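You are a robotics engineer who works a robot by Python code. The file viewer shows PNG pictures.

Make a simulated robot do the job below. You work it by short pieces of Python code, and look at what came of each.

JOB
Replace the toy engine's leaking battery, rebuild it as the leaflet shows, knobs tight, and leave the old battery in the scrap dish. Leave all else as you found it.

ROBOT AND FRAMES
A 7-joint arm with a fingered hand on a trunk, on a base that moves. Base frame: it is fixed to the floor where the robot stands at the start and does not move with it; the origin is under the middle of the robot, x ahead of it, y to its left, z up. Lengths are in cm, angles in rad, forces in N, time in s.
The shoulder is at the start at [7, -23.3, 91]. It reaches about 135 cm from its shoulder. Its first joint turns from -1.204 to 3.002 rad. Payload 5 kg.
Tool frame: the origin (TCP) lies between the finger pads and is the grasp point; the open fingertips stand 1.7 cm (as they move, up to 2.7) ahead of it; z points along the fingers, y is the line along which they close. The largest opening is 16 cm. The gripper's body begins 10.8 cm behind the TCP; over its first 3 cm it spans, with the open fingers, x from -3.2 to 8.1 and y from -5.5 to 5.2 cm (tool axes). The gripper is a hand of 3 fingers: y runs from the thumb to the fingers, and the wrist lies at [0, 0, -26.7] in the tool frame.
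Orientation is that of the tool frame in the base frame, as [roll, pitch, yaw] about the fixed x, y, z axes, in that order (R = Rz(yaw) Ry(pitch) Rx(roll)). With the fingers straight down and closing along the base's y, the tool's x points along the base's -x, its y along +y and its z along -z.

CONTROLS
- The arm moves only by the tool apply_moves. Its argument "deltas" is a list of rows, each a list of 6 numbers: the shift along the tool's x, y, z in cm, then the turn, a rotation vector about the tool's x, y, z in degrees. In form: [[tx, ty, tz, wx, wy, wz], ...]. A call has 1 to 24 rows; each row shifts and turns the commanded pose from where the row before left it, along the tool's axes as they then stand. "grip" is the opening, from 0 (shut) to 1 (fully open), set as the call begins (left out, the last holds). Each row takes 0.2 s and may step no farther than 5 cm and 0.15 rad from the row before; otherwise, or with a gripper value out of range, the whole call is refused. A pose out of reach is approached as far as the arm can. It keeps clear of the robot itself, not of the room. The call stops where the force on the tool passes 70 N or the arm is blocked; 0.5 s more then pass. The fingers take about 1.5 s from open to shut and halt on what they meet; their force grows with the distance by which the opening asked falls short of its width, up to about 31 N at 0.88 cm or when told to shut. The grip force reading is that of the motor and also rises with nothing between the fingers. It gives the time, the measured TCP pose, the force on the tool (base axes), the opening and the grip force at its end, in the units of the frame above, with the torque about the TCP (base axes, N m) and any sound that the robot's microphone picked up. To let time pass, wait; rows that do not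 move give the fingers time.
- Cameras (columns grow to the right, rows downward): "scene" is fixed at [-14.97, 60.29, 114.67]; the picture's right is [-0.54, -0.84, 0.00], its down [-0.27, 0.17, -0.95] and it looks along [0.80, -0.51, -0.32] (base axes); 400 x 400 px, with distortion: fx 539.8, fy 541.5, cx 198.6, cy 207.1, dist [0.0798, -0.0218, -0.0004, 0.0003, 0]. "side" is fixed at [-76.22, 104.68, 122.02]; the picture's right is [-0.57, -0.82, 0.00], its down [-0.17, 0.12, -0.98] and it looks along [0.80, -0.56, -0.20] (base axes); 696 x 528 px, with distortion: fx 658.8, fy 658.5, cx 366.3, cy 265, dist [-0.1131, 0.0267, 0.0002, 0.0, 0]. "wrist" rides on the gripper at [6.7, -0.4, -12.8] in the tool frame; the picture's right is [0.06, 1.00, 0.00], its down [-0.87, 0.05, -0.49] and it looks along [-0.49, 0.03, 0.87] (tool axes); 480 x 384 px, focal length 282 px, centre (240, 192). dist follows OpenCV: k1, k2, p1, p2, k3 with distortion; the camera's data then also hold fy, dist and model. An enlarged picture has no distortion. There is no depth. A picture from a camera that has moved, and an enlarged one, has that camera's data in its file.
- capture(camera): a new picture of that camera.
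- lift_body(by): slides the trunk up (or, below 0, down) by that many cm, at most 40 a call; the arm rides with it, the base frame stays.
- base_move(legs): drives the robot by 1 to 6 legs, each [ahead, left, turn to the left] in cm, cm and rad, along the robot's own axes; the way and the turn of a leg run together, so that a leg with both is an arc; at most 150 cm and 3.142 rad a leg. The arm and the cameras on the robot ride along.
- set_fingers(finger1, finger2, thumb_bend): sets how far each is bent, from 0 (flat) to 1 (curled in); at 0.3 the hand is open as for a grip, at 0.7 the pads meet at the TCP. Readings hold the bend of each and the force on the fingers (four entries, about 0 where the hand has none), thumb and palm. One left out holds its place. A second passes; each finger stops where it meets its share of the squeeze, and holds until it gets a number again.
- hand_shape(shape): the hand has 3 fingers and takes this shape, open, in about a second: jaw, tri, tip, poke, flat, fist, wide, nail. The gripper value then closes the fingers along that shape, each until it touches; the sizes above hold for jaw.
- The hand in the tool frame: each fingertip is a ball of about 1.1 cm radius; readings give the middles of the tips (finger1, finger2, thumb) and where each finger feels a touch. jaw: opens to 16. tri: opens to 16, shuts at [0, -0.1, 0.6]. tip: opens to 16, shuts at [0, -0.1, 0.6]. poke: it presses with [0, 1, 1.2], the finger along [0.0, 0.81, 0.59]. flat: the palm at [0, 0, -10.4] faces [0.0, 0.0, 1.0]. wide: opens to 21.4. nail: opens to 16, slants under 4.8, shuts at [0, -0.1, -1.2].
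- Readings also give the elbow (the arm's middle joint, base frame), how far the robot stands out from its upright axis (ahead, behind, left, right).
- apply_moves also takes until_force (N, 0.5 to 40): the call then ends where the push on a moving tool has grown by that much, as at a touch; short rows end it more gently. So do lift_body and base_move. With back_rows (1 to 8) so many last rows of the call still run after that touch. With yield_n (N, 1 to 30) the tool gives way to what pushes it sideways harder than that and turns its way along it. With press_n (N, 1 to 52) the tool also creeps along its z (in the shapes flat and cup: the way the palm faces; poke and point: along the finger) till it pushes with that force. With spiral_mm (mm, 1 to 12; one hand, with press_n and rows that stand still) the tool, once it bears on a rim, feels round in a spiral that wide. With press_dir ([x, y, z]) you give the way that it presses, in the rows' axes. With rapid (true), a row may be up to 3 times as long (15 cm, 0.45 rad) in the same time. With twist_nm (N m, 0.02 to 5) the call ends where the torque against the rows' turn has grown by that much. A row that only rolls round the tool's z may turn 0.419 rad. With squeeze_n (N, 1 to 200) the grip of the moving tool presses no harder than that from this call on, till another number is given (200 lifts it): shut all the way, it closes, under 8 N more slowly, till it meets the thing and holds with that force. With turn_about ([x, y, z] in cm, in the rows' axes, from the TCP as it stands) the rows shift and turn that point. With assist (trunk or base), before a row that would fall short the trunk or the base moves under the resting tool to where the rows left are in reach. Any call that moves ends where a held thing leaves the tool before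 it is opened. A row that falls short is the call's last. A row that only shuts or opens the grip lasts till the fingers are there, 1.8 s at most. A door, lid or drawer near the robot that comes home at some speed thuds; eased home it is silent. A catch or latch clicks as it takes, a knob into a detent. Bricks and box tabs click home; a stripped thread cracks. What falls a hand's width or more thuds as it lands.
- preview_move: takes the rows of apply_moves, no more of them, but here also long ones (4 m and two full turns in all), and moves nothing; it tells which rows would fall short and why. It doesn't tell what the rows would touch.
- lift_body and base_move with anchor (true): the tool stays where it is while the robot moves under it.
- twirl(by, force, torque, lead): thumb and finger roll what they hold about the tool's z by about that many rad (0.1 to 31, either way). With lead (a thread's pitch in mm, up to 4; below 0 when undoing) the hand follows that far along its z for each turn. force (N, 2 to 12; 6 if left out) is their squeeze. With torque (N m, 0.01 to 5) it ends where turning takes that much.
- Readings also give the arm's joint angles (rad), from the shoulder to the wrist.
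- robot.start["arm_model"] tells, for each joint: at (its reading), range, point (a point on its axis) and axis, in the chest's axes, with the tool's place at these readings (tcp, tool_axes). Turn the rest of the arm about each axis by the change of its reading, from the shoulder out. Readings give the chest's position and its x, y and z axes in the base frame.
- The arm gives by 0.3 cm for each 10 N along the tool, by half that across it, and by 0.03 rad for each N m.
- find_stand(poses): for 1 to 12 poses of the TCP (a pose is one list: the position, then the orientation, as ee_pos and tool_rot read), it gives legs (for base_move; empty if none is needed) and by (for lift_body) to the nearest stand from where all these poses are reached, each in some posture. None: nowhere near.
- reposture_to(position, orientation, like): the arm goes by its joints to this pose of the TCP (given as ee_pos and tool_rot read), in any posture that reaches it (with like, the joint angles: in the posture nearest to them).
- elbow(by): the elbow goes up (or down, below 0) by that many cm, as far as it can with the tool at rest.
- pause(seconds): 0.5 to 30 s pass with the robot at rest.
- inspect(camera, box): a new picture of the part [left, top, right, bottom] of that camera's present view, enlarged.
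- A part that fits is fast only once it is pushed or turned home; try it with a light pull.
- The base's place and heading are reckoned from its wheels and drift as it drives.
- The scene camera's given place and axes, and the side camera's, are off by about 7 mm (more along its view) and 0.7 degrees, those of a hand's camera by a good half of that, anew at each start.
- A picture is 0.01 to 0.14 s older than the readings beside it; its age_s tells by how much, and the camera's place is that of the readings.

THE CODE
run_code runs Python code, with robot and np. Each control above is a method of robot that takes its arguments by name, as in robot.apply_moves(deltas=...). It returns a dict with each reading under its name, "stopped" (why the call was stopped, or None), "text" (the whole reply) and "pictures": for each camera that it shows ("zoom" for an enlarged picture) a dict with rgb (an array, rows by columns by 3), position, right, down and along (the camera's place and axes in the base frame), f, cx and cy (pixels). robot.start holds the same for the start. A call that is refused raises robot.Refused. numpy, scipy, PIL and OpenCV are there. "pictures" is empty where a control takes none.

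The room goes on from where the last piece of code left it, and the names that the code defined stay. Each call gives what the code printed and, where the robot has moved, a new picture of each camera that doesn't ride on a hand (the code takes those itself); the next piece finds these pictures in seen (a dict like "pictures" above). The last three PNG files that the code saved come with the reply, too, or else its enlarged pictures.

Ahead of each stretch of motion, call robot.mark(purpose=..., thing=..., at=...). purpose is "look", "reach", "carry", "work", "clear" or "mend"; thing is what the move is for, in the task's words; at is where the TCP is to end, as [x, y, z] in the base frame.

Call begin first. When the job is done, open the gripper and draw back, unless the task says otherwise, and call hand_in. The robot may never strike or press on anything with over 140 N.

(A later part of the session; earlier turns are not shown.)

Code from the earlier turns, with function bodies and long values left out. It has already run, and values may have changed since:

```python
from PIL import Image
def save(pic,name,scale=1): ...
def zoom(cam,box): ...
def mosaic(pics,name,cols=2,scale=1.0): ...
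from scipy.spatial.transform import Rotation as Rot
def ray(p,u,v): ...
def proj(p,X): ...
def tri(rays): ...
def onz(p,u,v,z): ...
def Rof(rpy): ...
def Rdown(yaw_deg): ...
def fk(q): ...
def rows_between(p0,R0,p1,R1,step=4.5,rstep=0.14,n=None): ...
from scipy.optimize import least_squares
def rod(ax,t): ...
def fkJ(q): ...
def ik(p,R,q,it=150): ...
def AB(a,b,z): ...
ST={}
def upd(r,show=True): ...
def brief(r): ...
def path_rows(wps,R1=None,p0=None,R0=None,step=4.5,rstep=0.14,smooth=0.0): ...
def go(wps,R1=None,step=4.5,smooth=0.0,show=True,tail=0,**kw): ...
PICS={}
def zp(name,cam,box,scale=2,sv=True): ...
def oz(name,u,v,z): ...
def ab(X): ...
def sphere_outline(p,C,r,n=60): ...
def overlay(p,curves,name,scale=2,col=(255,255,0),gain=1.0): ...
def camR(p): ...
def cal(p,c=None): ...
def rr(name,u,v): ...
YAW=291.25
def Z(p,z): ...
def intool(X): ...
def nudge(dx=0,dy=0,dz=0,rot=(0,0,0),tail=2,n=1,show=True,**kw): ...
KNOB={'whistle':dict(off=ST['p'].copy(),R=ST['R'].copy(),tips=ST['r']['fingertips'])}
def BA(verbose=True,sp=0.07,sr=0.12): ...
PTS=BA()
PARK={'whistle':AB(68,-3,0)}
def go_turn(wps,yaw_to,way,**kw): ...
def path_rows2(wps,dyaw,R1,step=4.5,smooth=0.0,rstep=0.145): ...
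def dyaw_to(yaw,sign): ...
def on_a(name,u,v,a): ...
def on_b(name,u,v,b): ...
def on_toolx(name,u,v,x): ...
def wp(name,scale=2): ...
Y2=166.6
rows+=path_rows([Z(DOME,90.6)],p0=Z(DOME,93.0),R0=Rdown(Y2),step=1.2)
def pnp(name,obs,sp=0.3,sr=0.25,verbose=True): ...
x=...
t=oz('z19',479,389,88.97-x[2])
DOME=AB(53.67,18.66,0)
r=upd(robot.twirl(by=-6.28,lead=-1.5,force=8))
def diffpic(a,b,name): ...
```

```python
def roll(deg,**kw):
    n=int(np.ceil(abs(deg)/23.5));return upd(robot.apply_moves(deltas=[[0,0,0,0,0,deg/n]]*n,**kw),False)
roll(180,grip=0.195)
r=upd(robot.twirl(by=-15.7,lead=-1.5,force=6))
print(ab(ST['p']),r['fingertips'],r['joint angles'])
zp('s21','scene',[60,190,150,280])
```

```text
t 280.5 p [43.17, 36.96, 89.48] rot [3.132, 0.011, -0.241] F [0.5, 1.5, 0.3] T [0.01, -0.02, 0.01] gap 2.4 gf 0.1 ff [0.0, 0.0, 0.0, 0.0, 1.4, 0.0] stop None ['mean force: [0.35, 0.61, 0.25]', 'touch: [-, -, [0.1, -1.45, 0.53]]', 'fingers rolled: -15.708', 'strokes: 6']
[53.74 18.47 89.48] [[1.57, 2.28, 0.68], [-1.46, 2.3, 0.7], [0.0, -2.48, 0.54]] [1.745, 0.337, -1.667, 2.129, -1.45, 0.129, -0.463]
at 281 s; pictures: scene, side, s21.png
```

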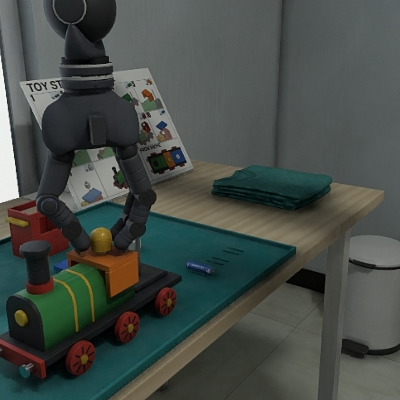

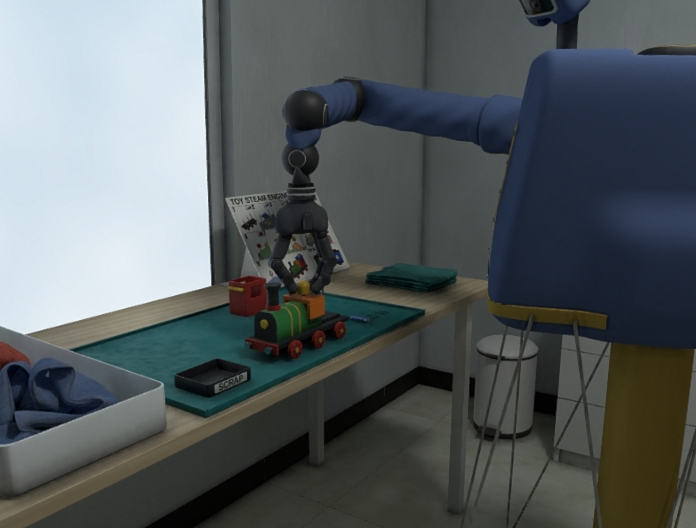

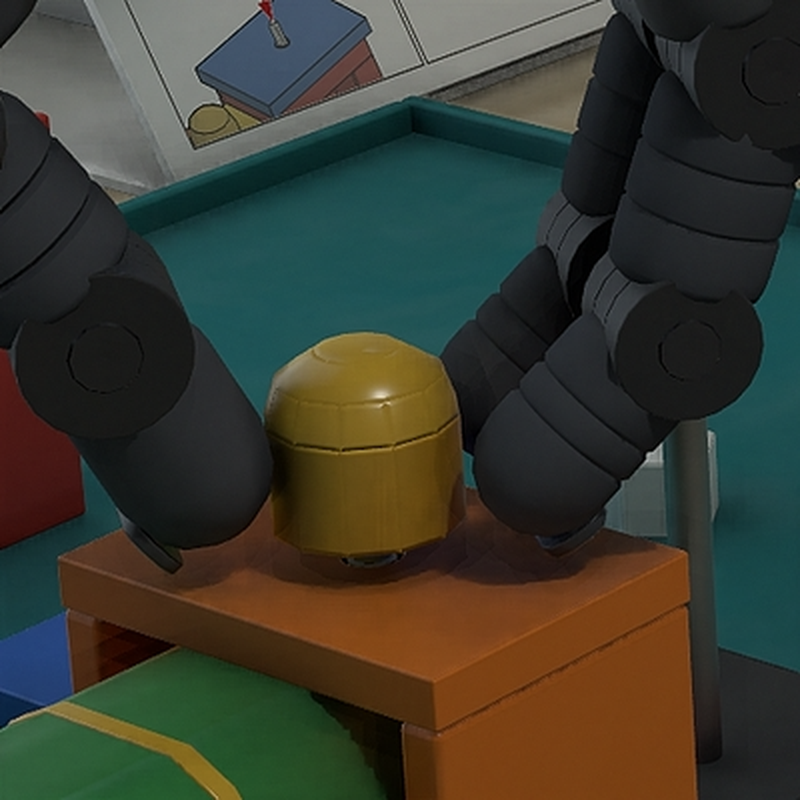

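```python
def swing(target,yaw_now,deg,grip):
    """open, recentre/level in the first row, then roll by deg about the tool's z"""
    rows=path_rows([target],Rdown(yaw_now))
    n=int(np.ceil(abs(deg)/23.5));rows+=[[0,0,0,0,0,deg/n]]*n
    return upd(robot.apply_moves(deltas=rows,grip=grip),False)
r=upd(robot.elbow(by=16),False);print(r['joint angles'])
swing(Z(DOME,89.62),346.6,180,0.195)
r=upd(robot.twirl(by=-15.7,lead=-1.5,force=6))
print(ab(ST['p']),r['fingertips'],r['joint angles'])
zp('s22','scene',[60,190,150,280]);zp('z22','wrist',[130,70,370,262])
```

```text
[2.047, 0.26, -2.019, 2.152, -1.058, 0.227, -0.41]
t 295.6 p [43.33, 37.08, 90.29] rot [3.141, -0.003, 2.037] F [-1.1, -0.6, 1.0] T [-0.04, 0.02, 0.0] gap 1.81 gf 4.2 ff [2.8, 2.1, 0.0, 0.0, 3.7, 0.0] stop it has come off its thread and is still held ['touch: [[0.87, 0.75, 0.53], [-0.97, 0.7, 0.52], [0.15, -1.62, 0.17]]', 'fingers rolled: -5.411', 'strokes: 2', 'stopped: it has come off its thread and is still held']
[53.94 18.53 90.29] [[1.52, 1.3, 0.57], [-1.49, 1.48, 0.54], [-0.04, -2.44, 0.31]] [2.054, 0.264, -2.009, 2.159, -1.068, 0.222, -2.683]
at 296 s; pictures: scene, side, s22.png, z22.png
```

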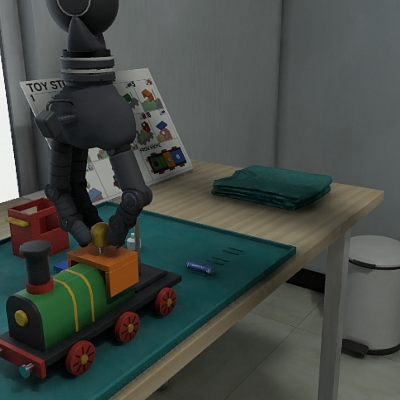

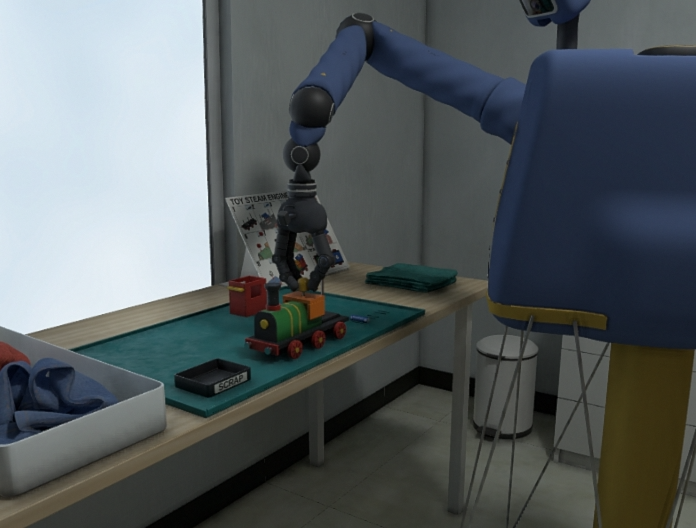

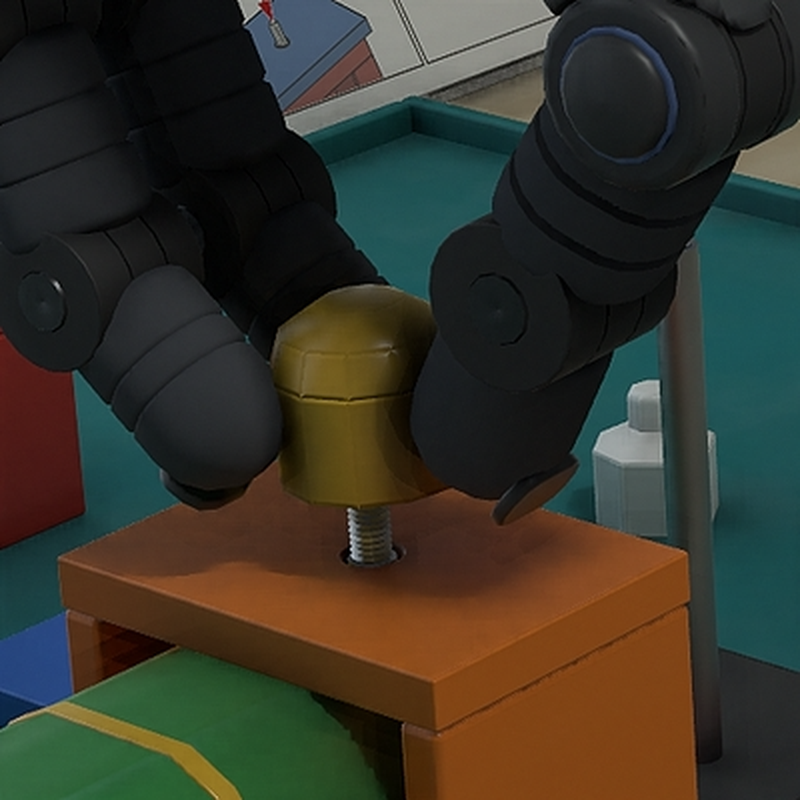

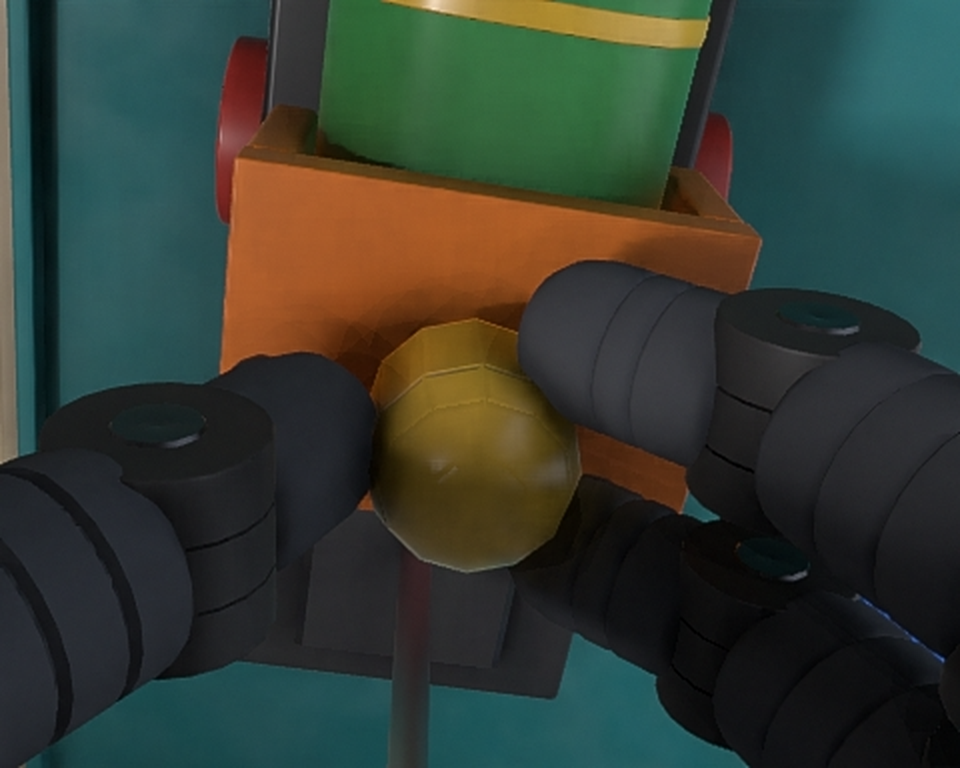

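```python
KNOB['dome']=dict(off=ST['p'].copy(),R=ST['R'].copy())
PARK['dome']=AB(68,19.5,0)
robot.mark(purpose='carry',thing='dome knob',at=list(Z(PARK['dome'],78.6)))
go([ST['p']+[0,0,4.6]],ST['R'],step=1.2,tail=1,grip=0.0,squeeze_n=9)
zp('s23','scene',[60,170,150,260])
rows=path_rows2([Z(AB(62,19,0),95),Z(PARK['dome'],91),Z(PARK['dome'],80.2)],dyaw_to(21.6,-1),Rdown(21.6),smooth=5)
print(len(rows))
upd(robot.apply_moves(deltas=rows+[[0]*6]))
r=go([Z(PARK['dome'],78.0)],Rdown(21.6),step=0.35,until_force=2.0)
zp('z24','wrist',[130,70,370,262])
```

```text
t 296.7 p [43.07, 37.17, 94.84] rot [3.14, -0.005, 2.037] F [-0.3, -0.2, -0.6] T [0.01, -0.02, -0.04] gap 1.66 gf 6.3 ff [3.3, 2.7, 0.0, 0.1, 4.6, 0.0] stop None ['touch: [[0.98, 0.74, 0.52], [-1.03, 0.74, 0.51], [0.13, -1.57, 0.28]]', "joints allow a turn about the tool's z of: [5.76, -0.349]"]
12
t 299.7 p [56.16, 43.07, 80.18] rot [-3.141, -0.002, 0.374] F [-0.4, -0.5, -0.3] T [0.0, -0.01, -0.01] gap 1.66 gf 5.8 ff [4.0, 3.2, 0.0, 0.0, 5.7, 0.0] stop None ['touch: [[0.81, 0.77, 0.52], [-1.02, 0.64, 0.5], [0.06, -1.58, 0.27]]', "joints allow a turn about the tool's z of: [4.363, -1.745]"]
t 301.7 p [56.16, 43.09, 78.38] rot [-3.141, 0.0, 0.376] F [0.3, 0.0, 1.1] T [0.01, -0.01, 0.01] gap 1.78 gf 7.0 ff [3.9, 4.5, 0.0, 0.1, 5.8, 0.0] stop stopped in row 7: the force on the tool changed by as much as was asked; the commanded pose now lies on the row's line, as far along as the tool got ['touch: [[0.92, 0.69, 0.53], [-1.14, 0.81, 0.81], [0.03, -1.6, 0.28]]', "joints allow a turn about the tool's z of: [4.363, -1.745]", "stopped in row 7: the force on the tool changed by as much as was asked; the commanded pose now lies on the row's line, as far along as the tool got"]
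at 302 s; pictures: scene, side, s23.png, z24.png
```

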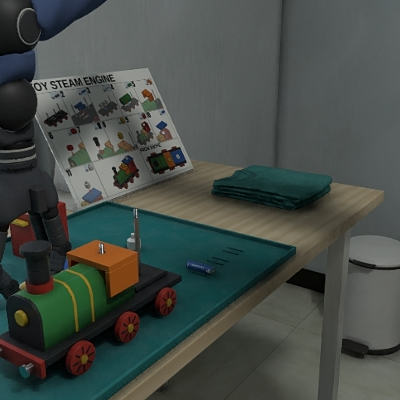

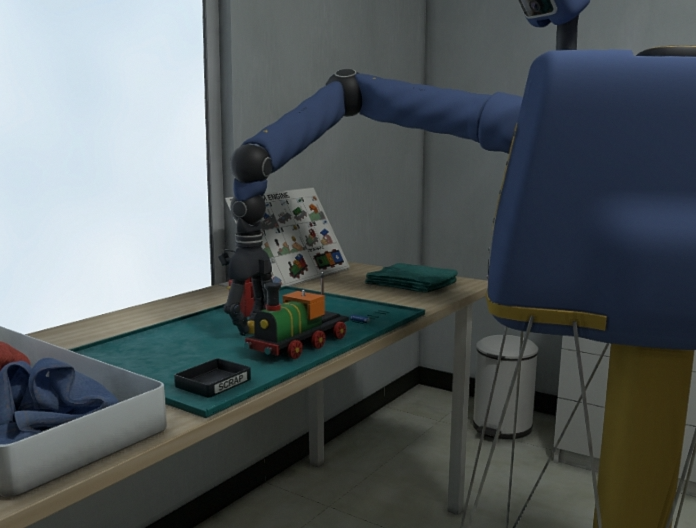

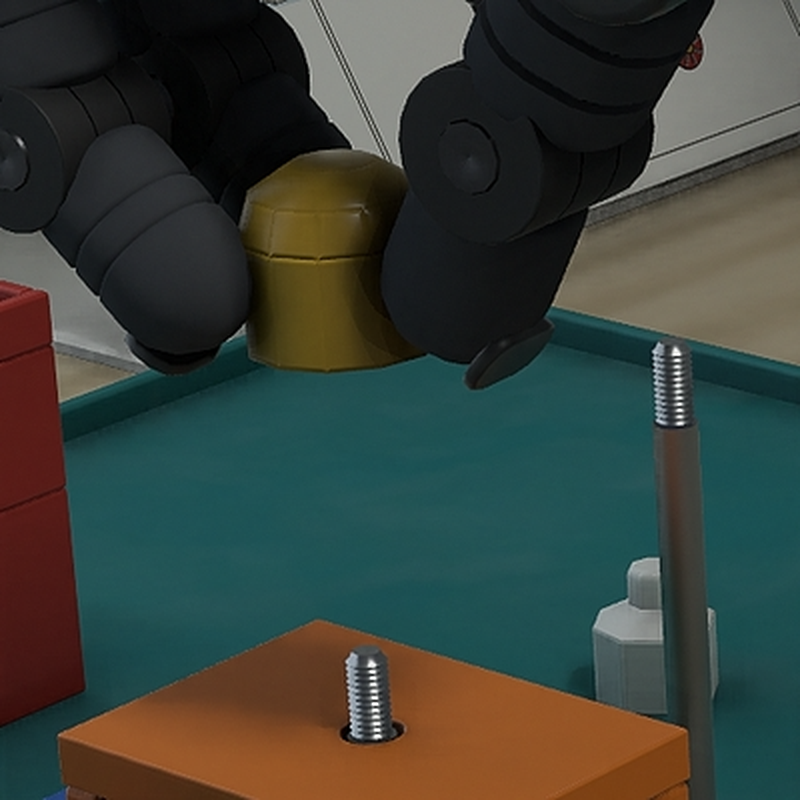

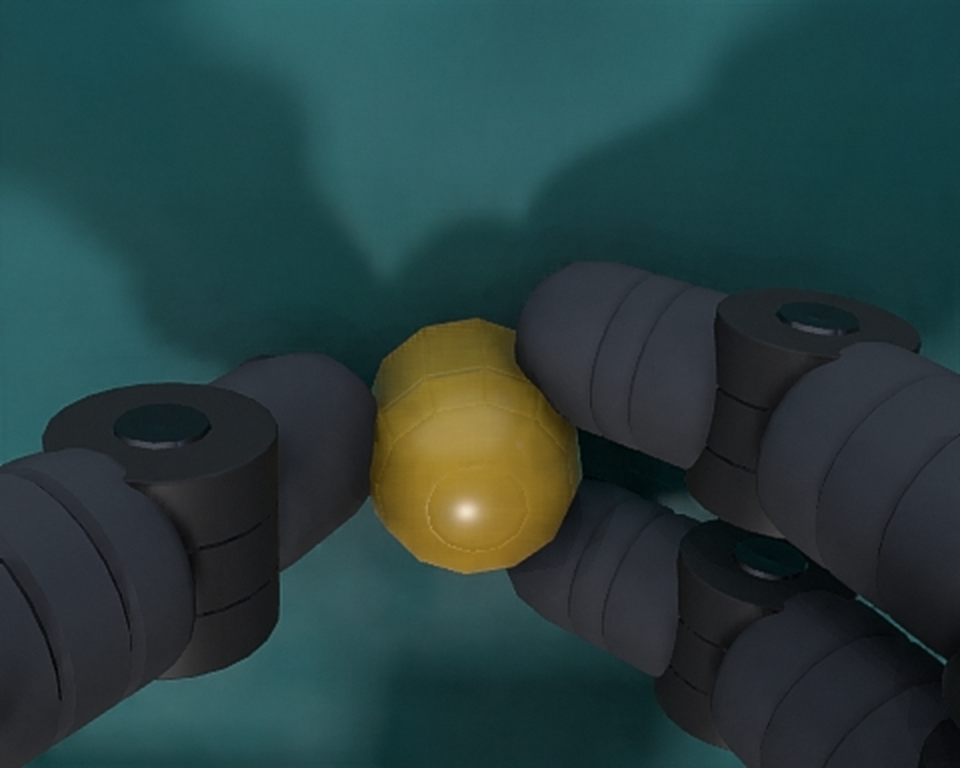

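```python
KNOB['dome']['park']=ST['p'].copy()
print('post2 tip',ab(on_a('s23',367,650,53.68)))
robot.mark(purpose='clear',thing='dome knob',at=list(Z(ST['p'],90)))
nudge(tail=2,grip=0.25,show=False)
zp('dome_p','wrist',[130,70,370,262],sv=False)
CH=AB(53.73,28.44,0)
robot.mark(purpose='reach',thing='chimney knob',at=list(Z(CH,89.65)))
rows=path_rows([ST['p']+[0,0,3.5]],step=2)
p_save=ST['p'].copy();ST['p']=ST['p']+[0,0,3.5]
rows+=path_rows2([Z(ST['p'],93),Z(AB(60,25,0),98),Z(CH,96)],dyaw_to(270,-1),Rdown(270),smooth=5);ST['p']=p_save
print(len(rows))
upd(robot.apply_moves(deltas=rows+[[0]*6]*2,grip=0.3))
print(ab(ST['p']),ST['r']['joint angles'])
zp('z25','wrist',[130,50,370,242]);zp('s25','scene',[0,220,90,310])
```

```text
post2 tip [53.68 18.63 88.59]
16
t 307.6 p [39.36, 46.32, 96.16] rot [3.14, -0.001, -1.572] F [0.7, -0.5, -0.2] T [0.02, 0.02, -0.01] gap 4.93 gf 0.0 ff [0.0, 0.1, 0.1, 0.1, 0.0, 0.0] stop None ['mean force: [-0.4, 0.09, 0.01]', "joints allow a turn about the tool's z of: [2.094, -4.014]"]
[53.65 28.58 96.16] [2.03, 0.143, -1.84, 1.974, -1.208, 0.339, 0.904]
at 308 s; pictures: scene, side, z25.png, s25.png
```

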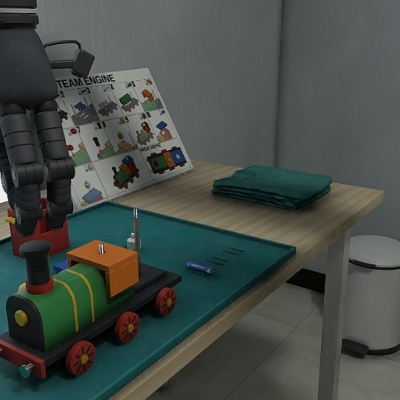

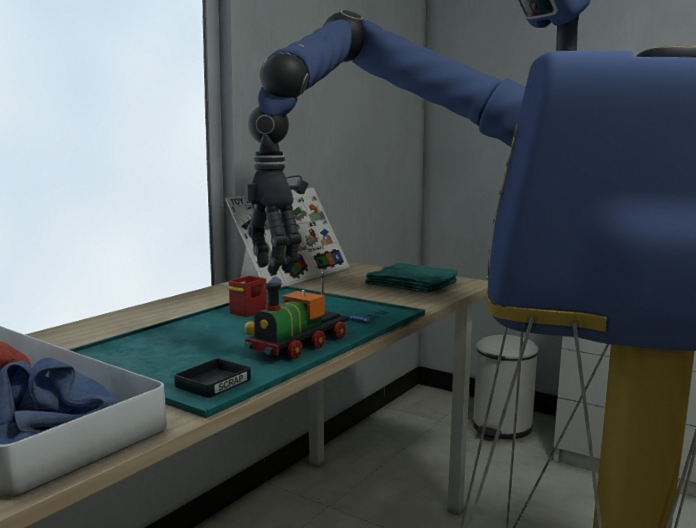

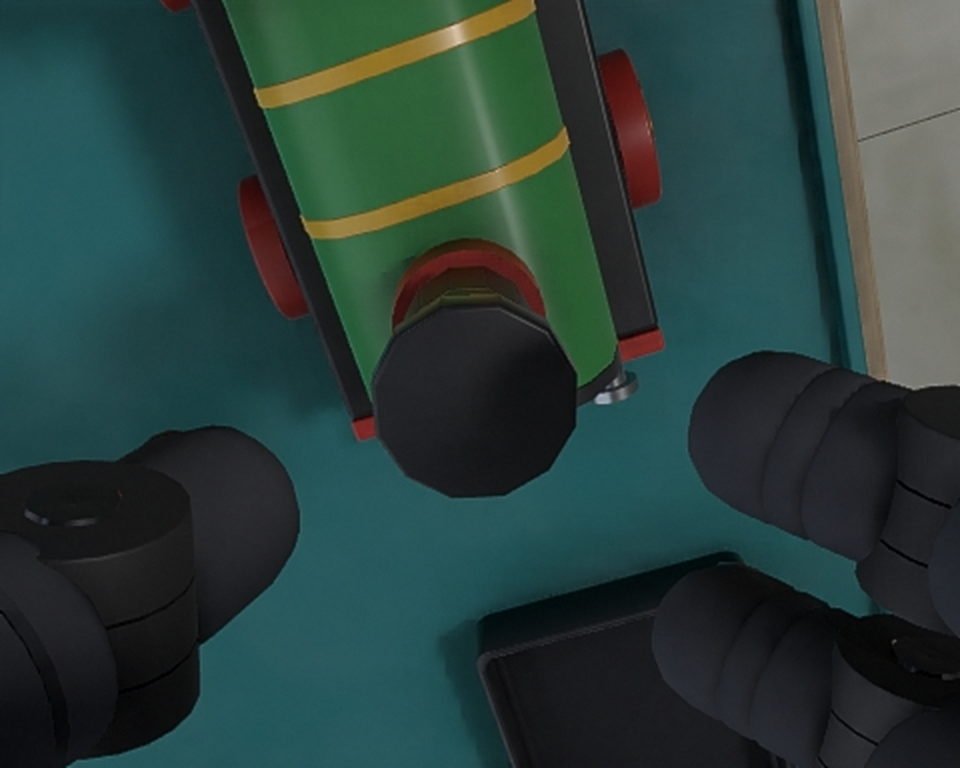

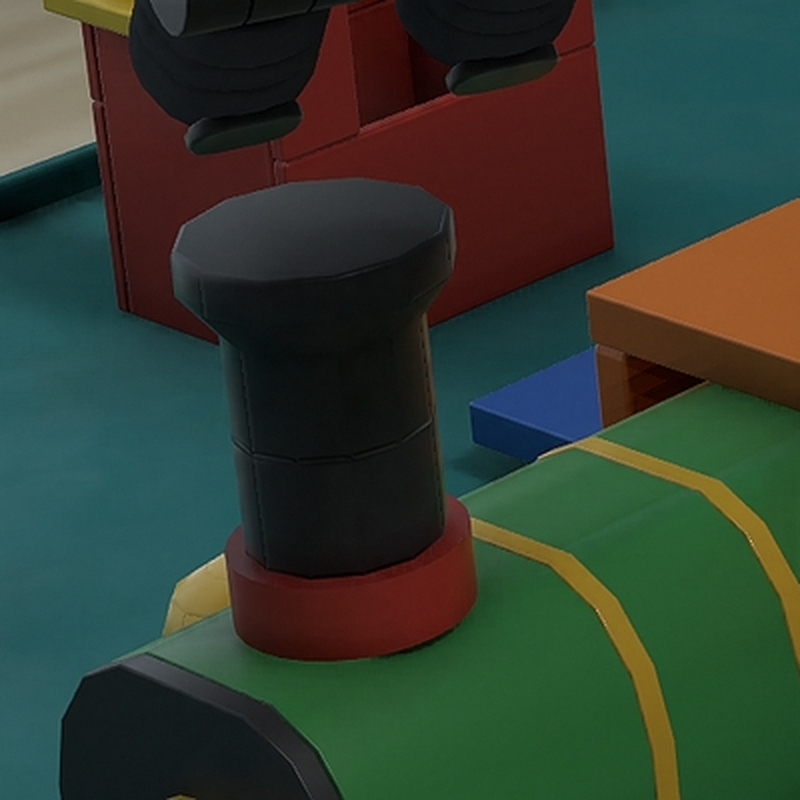

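```python
def circ_fit(name,pts,z):
    P=np.array([oz(name,u,v,z)[:2] for u,v in pts]);A=np.c_[2*P,np.ones(len(P))];s=np.linalg.lstsq(A,(P**2).sum(1),rcond=None)[0]
    return np.array([s[0],s[1],z]),np.sqrt(s[2]+s[0]**2+s[1]**2)
c,rad=circ_fit('z25',[(460,306),(515,312),(560,345),(577,397),(556,460),(508,494),(450,496),(402,467),(376,415),(381,365),(412,322)],91.69);print(ab(c),rad,intool(c))
X,e=tri([rr('z25',475,403),rr('s25',314,228)]);print(ab(X),e)
def height_on_cyl(name,u,v,C,rad):
    o,d=rr(name,u,v);oc=(o-C)[:2];dd=d[:2];A=dd@dd;B=2*oc@dd;Cc=oc@oc-rad**2
    t=(-B-np.sqrt(max(B*B-4*A*Cc,0)))/(2*A);return (o+d*t)[2]
for k,u,v,rad in [('rim bottom',320,312,1.7),('stem top',326,352,1.25),('seam',335,461,1.25),('stem bottom',345,577,1.25),('collar top',348,592,1.6),('collar bottom',352,659,1.6)]:
    print(k,round(height_on_cyl('s25',u,v,CH,rad),2))
o=PICS['s25'];dep=(Z(CH,89)-o['position'])@o['along'];print('cm per px',dep/o['f']/2,'stem',(440-236)*dep/o['f']/2,'collar',(478-228)*dep/o['f']/2)
```

```text
[53.74 28.29 91.69] 1.631803143305937 [ 0.23 -0.2   4.47]
[53.76 28.29 91.66] [0.02918780077344307, 0.02918780077343528]
rim bottom 91.31
stem top 90.59
seam 89.14
stem bottom 87.56
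collar top 87.52
collar bottom 86.61
cm per px 0.012164132480708092 stem 2.481483026064451 collar 3.041033120177023
at 308 s; pictures: none, as the robot has not moved
```

```python
nudge(0.23,-0.2,6.6,n=4,tail=2,grip=0.26)
print(ab(ST['p']))
zp('z26','wrist',[130,100,370,292]);zp('s26','scene',[0,220,90,310])
```

```text
t 309.0 p [39.62, 46.06, 89.63] rot [3.139, -0.001, -1.57] F [0.4, -0.6, 0.3] T [0.0, 0.03, 0.01] gap 4.05 gf 0.0 ff [0.0, 0.0, 0.0, 0.0, 0.0, 0.0] stop None ['mean force: [0.14, 0.04, -0.58]', "joints allow a turn about the tool's z of: [2.094, -4.014]"]
[53.79 28.24 89.63]
at 309 s; pictures: scene, side, z26.png, s26.png
```

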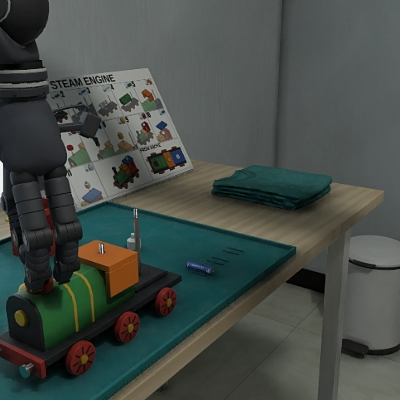

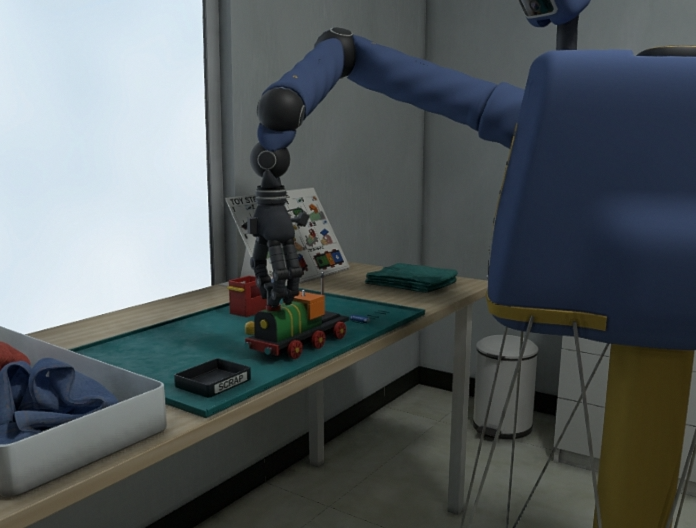

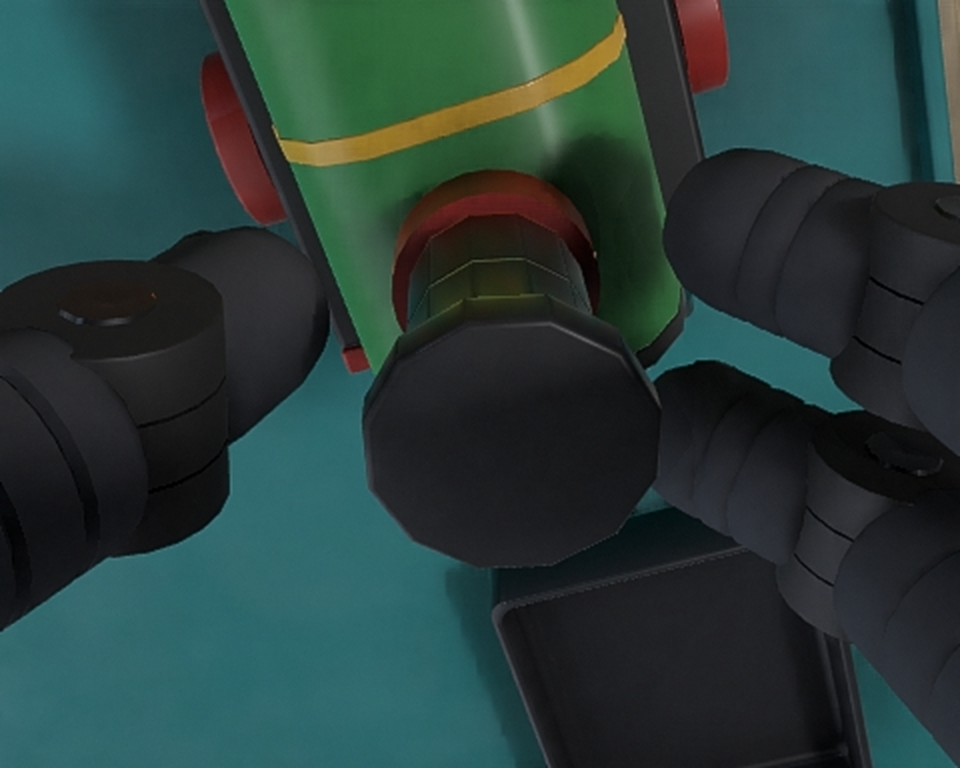

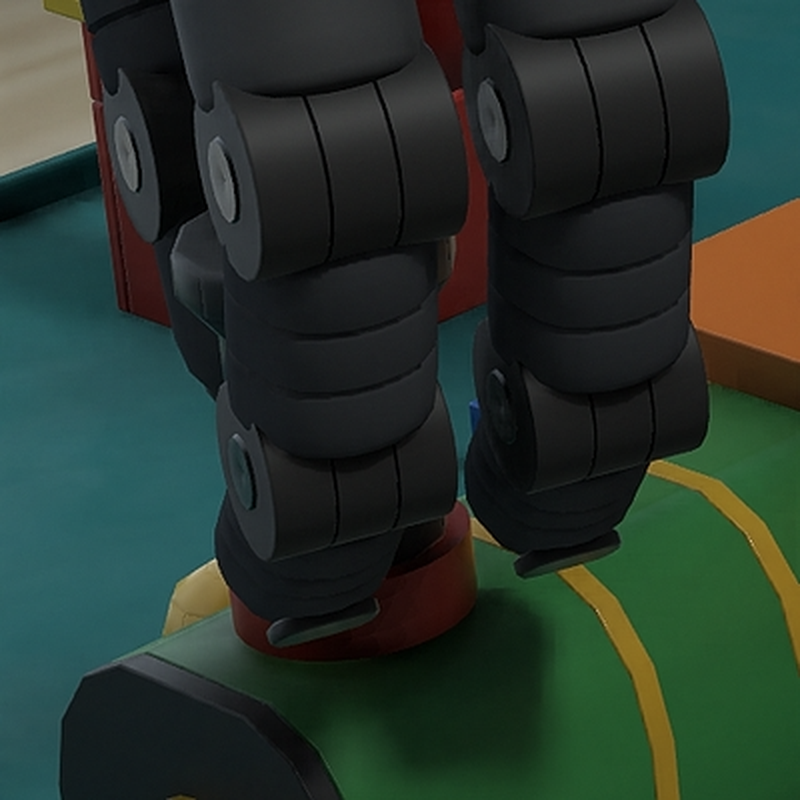

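```python
c,rad=circ_fit('z26',[(468,322),(547,323),(620,358),(659,420),(654,487),(606,543),(534,567),(457,563),(397,527),(365,463),(370,402),(405,350)],91.69);print(ab(c),rad,intool(c))
print([round(float(v),2) for v in intool(oz('z26',495,262,89.14))])
d=intool(c)
robot.mark(purpose='work',thing='chimney knob',at=list(Z(CH,90.3)))
if np.hypot(d[0],d[1])>0.12: nudge(d[0],d[1],0,tail=0,grip=0.2)
r=upd(robot.twirl(by=-15.7,lead=-1.5,force=8))
print(ab(ST['p']),r['fingertips'],r['joint angles'])
zp('s27','scene',[0,220,90,310]);zp('z27','wrist',[130,100,370,292])
```

```text
[53.73 28.28 91.69] 1.6320479687158105 [-0.01  0.08 -2.06]
[1.1, -0.09, 0.49]
t 368.9 p [39.45, 46.06, 89.95] rot [-3.141, -0.003, 1.571] F [-1.4, 0.4, -1.3] T [0.01, -0.01, 0.0] gap 2.17 gf 0.0 ff [0.0, 0.0, 0.1, 0.0, 1.2, 0.0] stop None ['mean force: [-0.61, 0.52, -0.31]', 'touch: [-, -, [-0.04, -1.23, 0.55]]', 'fingers rolled: -15.708', 'strokes: 6']
[53.64 28.3  89.95] [[1.48, 2.15, 0.62], [-1.47, 2.14, 0.62], [-0.01, -2.21, 0.47]] [1.833, 0.157, -1.758, 1.965, -1.34, 0.18, -2.264]
at 369 s; pictures: scene, side, s27.png, z27.png
```

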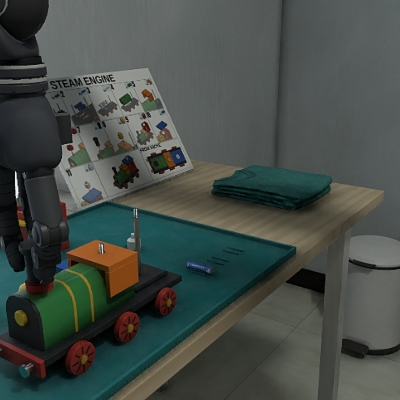

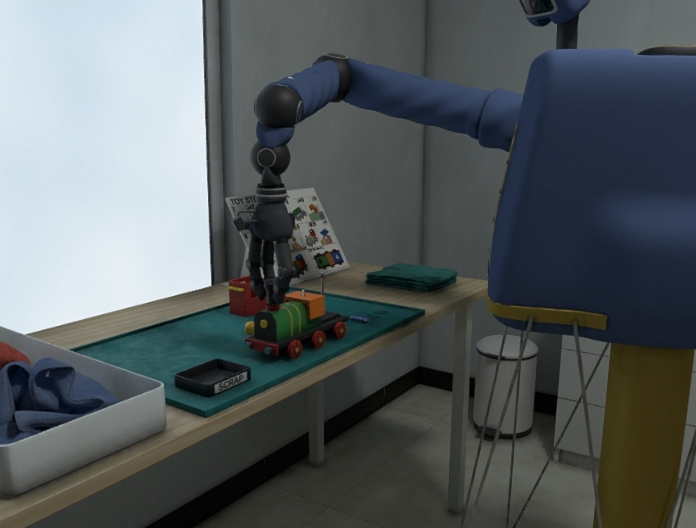

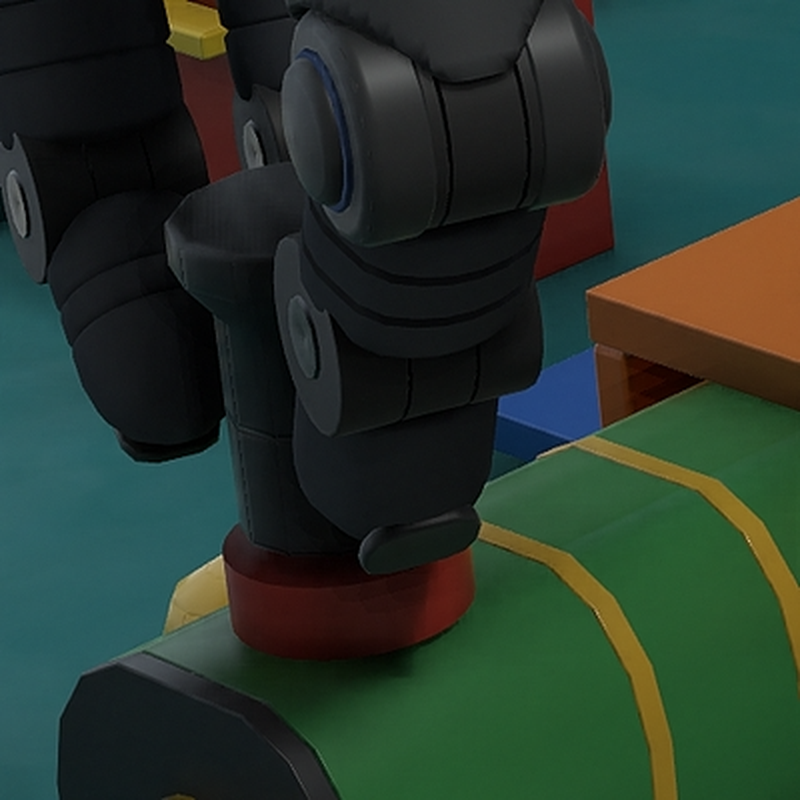

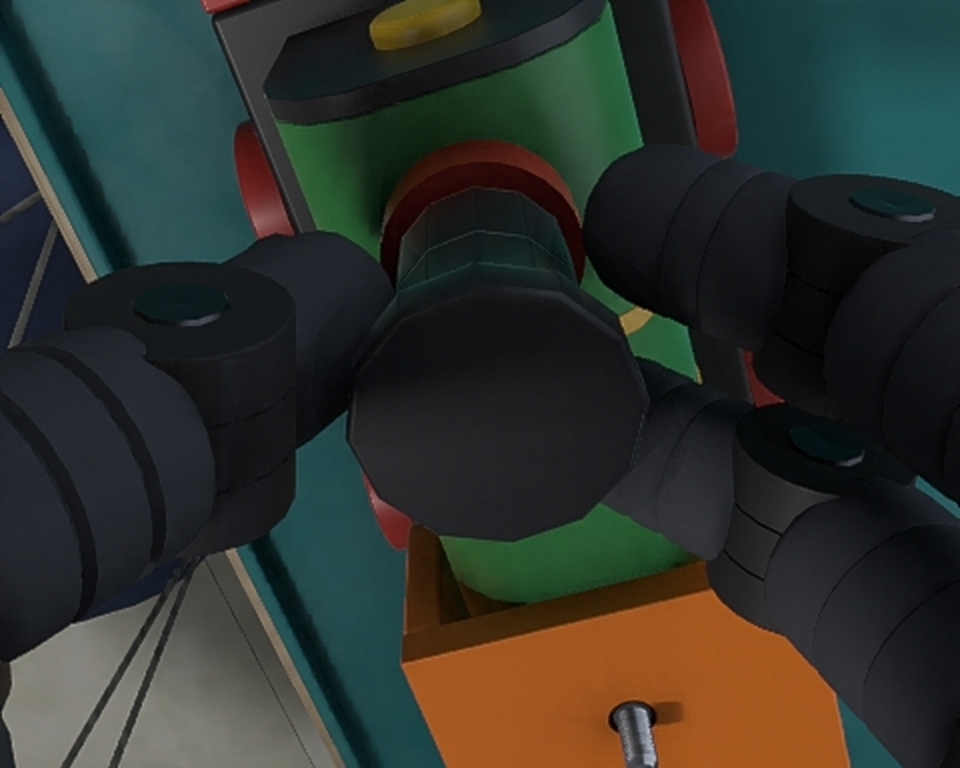

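```python
c,rad=circ_fit('z27',[(487,288),(562,297),(622,337),(647,400),(632,467),(584,519),(512,541),(437,532),(375,492),(348,430),(363,365),(413,311)],92.0);print(ab(c),rad,intool(c))
CH=AB(53.74,28.33,0)
r=upd(robot.elbow(by=10),False);print(r['joint angles'])
swing(Z(CH,89.9),90,180,0.19)
r=upd(robot.twirl(by=-15.7,lead=-1.5,force=6))
print(ab(ST['p']),r['fingertips'],r['joint angles'])
zp('s28','scene',[0,220,90,310]);zp('z28','wrist',[130,100,370,292])
```

```text
[53.8  28.56 92.  ] 1.6375328854665732 [ 0.3   0.06 -2.05]
[2.035, 0.098, -1.99, 1.988, -1.056, 0.276, -2.204]
t 407.7 p [39.48, 46.26, 90.8] rot [-3.137, -0.005, 2.111] F [-0.5, 0.4, -1.3] T [0.04, 0.02, -0.01] gap 1.39 gf 5.8 ff [3.7, 3.7, 0.0, 0.0, 6.0, 0.0] stop it has come off its thread and is still held ['touch: [[0.89, 0.86, 0.7], [-0.78, 0.92, 0.65], [0.06, -1.21, 0.48]]', 'fingers rolled: -9.948', 'strokes: 4', 'stopped: it has come off its thread and is still held']
[53.74 28.48 90.8 ] [[1.47, 1.53, 0.65], [-1.46, 1.5, 0.55], [-0.03, -2.18, 0.56]] [1.963, 0.134, -1.887, 1.979, -1.175, 0.257, -2.773]
at 408 s; pictures: scene, side, s28.png, z28.png
```

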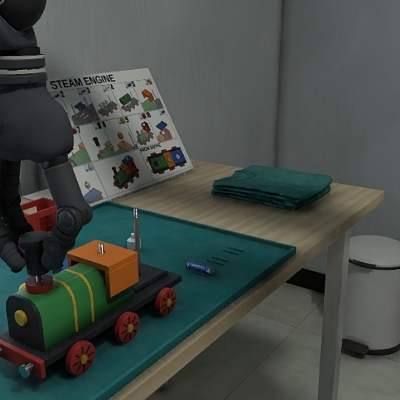

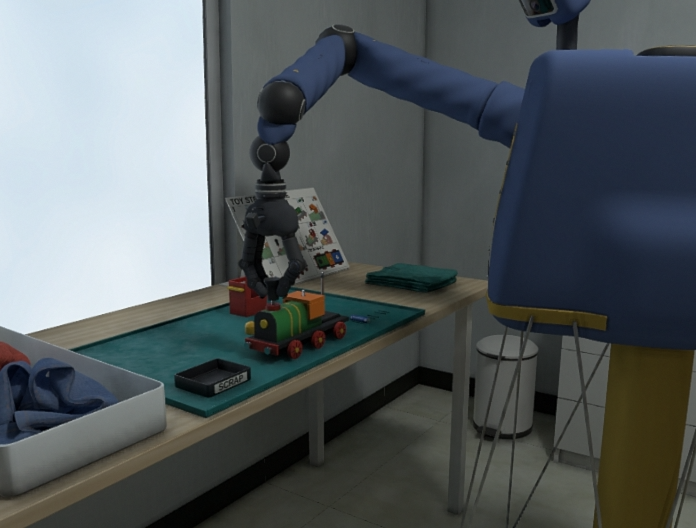

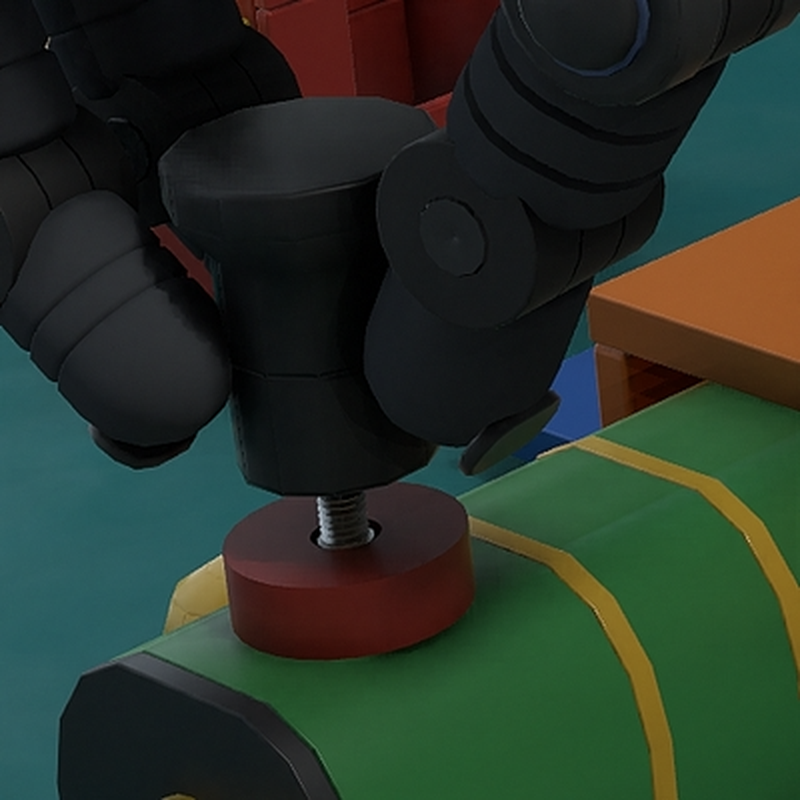

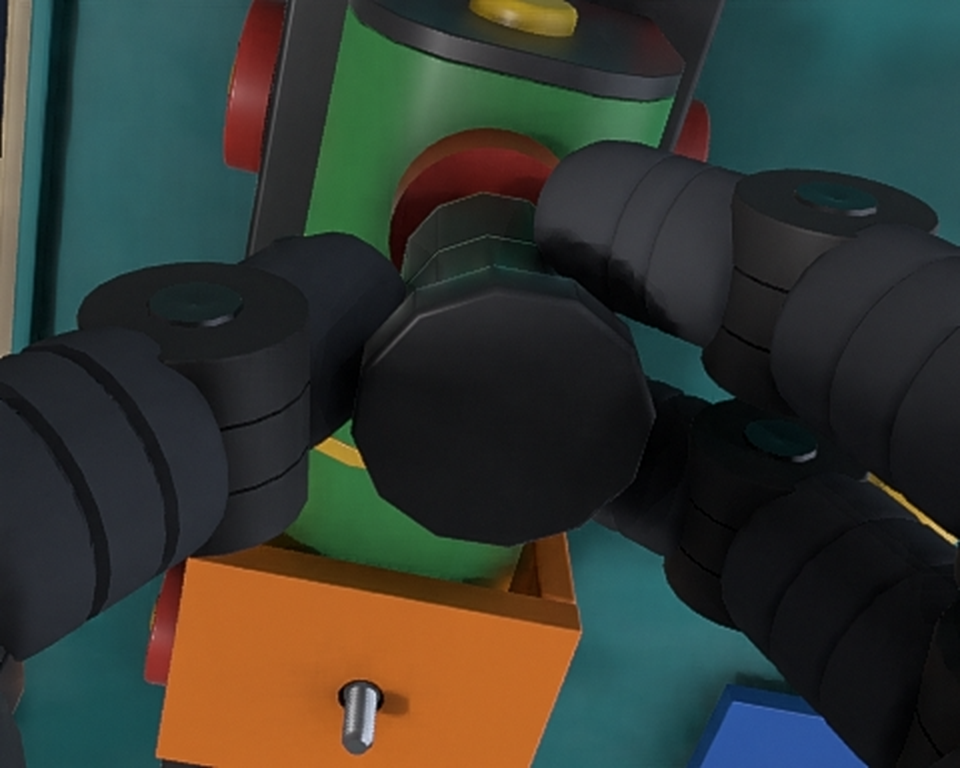

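```python
KNOB['chimney']=dict(off=ST['p'].copy(),R=ST['R'].copy())
PARK['chimney']=AB(68,29,0)
robot.mark(purpose='carry',thing='chimney knob',at=list(Z(PARK['chimney'],78.9)))
go([ST['p']+[0,0,3.0]],ST['R'],step=1.0,tail=0,grip=0.0,squeeze_n=9)
rows=path_rows2([Z(AB(62,28.7,0),94.5),Z(PARK['chimney'],91),Z(PARK['chimney'],80.5)],dyaw_to(21.6,-1),Rdown(21.6),smooth=5)
upd(robot.apply_moves(deltas=rows+[[0]*6]))
r=go([Z(PARK['chimney'],78.3)],Rdown(21.6),step=0.35,until_force=2.0)
zp('z29','wrist',[130,100,370,292]);zp('s29','scene',[0,230,90,320])
```

```text
t 408.8 p [39.55, 46.19, 93.79] rot [-3.137, -0.005, 2.111] F [0.2, -0.9, -0.3] T [-0.03, 0.02, 0.03] gap 1.42 gf 8.5 ff [4.9, 4.9, 0.0, 0.0, 8.6, 0.2] stop None ['touch: [[0.85, 0.84, 0.73], [-0.83, 0.94, 0.57], [-0.02, -1.22, 0.54]]', "joints allow a turn about the tool's z of: [5.76, -0.175]"]
t 411.6 p [52.5, 52.04, 80.68] rot [-3.141, 0.004, 0.377] F [0.2, -0.6, -0.5] T [0.01, -0.04, 0.0] gap 1.42 gf 8.7 ff [5.1, 4.9, 0.0, 0.0, 8.5, 0.0] stop None ['touch: [[0.84, 0.93, 0.77], [-0.94, 0.94, 0.63], [0.0, -1.1, 0.51]]', "joints allow a turn about the tool's z of: [4.363, -1.745]"]
t 413.4 p [52.66, 52.0, 78.9] rot [-3.141, 0.004, 0.378] F [0.0, 0.9, 1.6] T [0.0, -0.01, 0.03] gap 1.48 gf 9.3 ff [5.6, 5.3, 0.1, 0.1, 9.1, 0.0] stop stopped in row 7: the force on the tool changed by as much as was asked; the commanded pose now lies on the row's line, as far along as the tool got ['touch: [[0.98, 0.95, 0.68], [-0.9, 0.84, 0.6], [0.01, -1.21, 0.4]]', "joints allow a turn about the tool's z of: [4.363, -1.745]", "stopped in row 7: the force on the tool changed by as much as was asked; the commanded pose now lies on the row's line, as far along as the tool got"]
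at 413 s; pictures: scene, side, z29.png, s29.png
```

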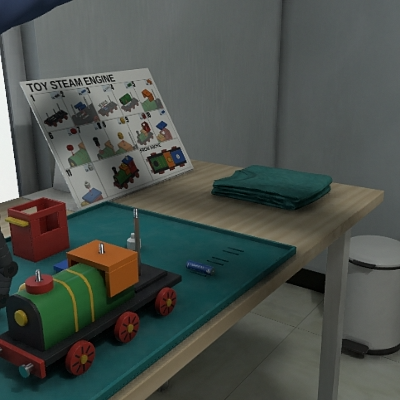

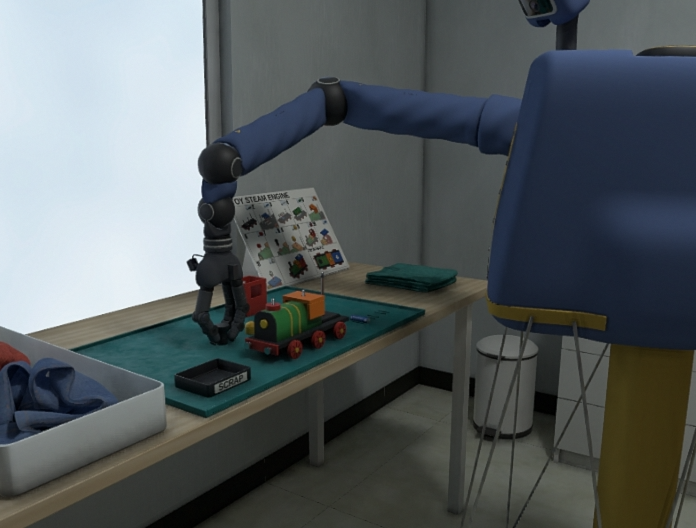

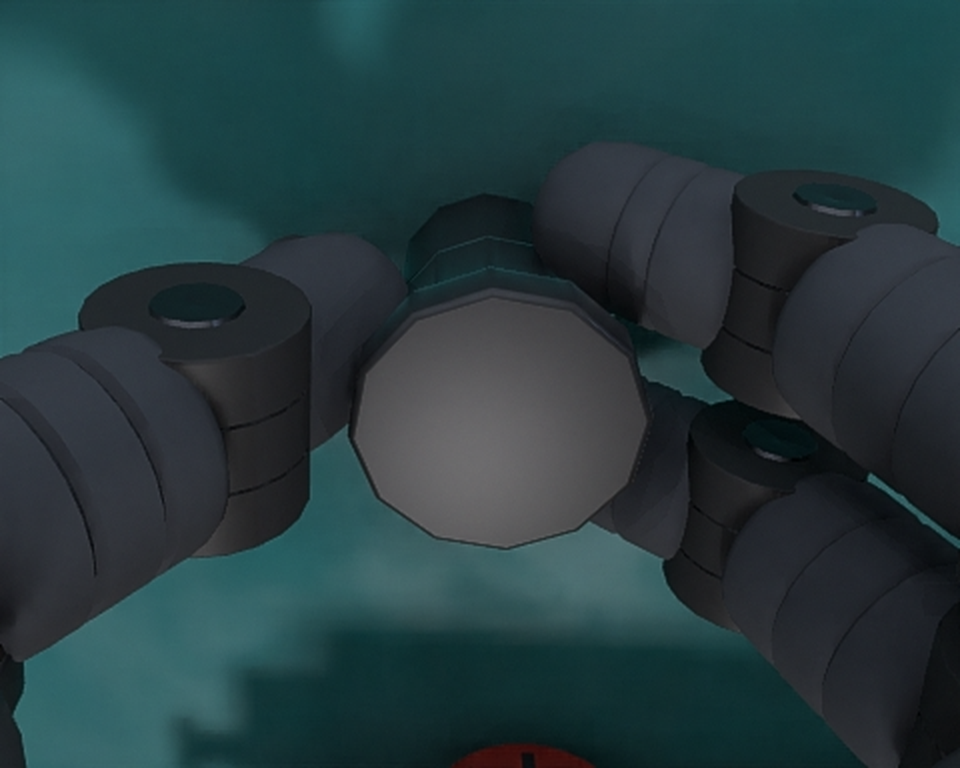

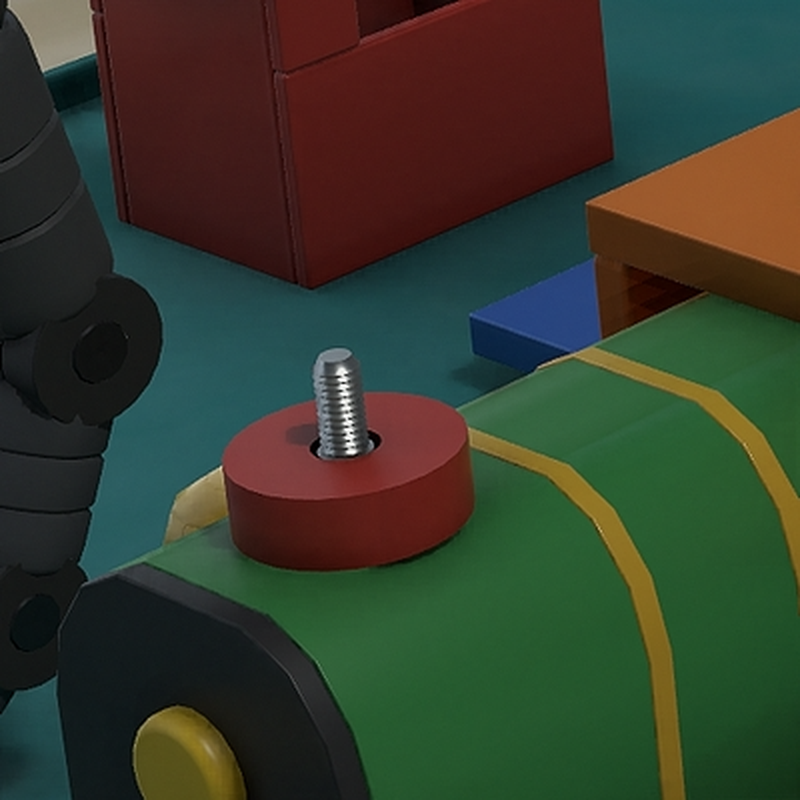

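```python
KNOB['chimney']['park']=ST['p'].copy()
print('post1 tip',ab(on_a('s29',336,354,53.75)),'collar top',ab(on_a('s29',345,443,53.75)))
robot.mark(purpose='clear',thing='chimney knob',at=list(Z(ST['p'],90)))
nudge(tail=2,grip=0.29,show=False)
zp('chim_p','wrist',[130,100,370,292],sv=False)
robot.mark(purpose='reach',thing='collar',at=list(Z(CH,88.15)))
def lift_then(dz,wps,yaw,sign,smooth=5,step=4.5,lstep=2):
    rows=path_rows([ST['p']+[0,0,dz]],step=lstep)
    ps=ST['p'].copy();ST['p']=ST['p']+[0,0,dz]
    try: rows+=path_rows2(wps,dyaw_to(yaw,sign),Rdown(yaw),smooth=smooth,step=step)
    finally: ST['p']=ps
    return rows
rows=lift_then(4.5,[Z(ST['p'],91),Z(AB(60,28.7,0),95),Z(CH,92.5)],YAW,-1)
upd(robot.apply_moves(deltas=rows+[[0]*6]*2,grip=0.29))
print(ab(ST['p']),ST['r']['joint angles'])
wp('w30');zp('z30','wrist',[150,80,330,224])
```

```text
post1 tip [53.75 28.36 88.78] collar top [53.75 28.38 87.56]
t 418.8 p [39.29, 46.17, 92.39] rot [-3.134, -0.001, -1.201] F [0.6, -0.2, 0.4] T [-0.04, -0.02, -0.02] gap 4.51 gf 0.0 ff [0.0, 0.0, 0.1, 0.0, 0.1, 0.0] stop None ['mean force: [-0.32, 0.06, -0.22]', "joints allow a turn about the tool's z of: [2.443, -3.665]"]
[53.53 28.46 92.39] [1.99, 0.129, -1.876, 1.984, -1.185, 0.271, 0.55]
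at 419 s; pictures: scene, side, w30.png, z30.png
```

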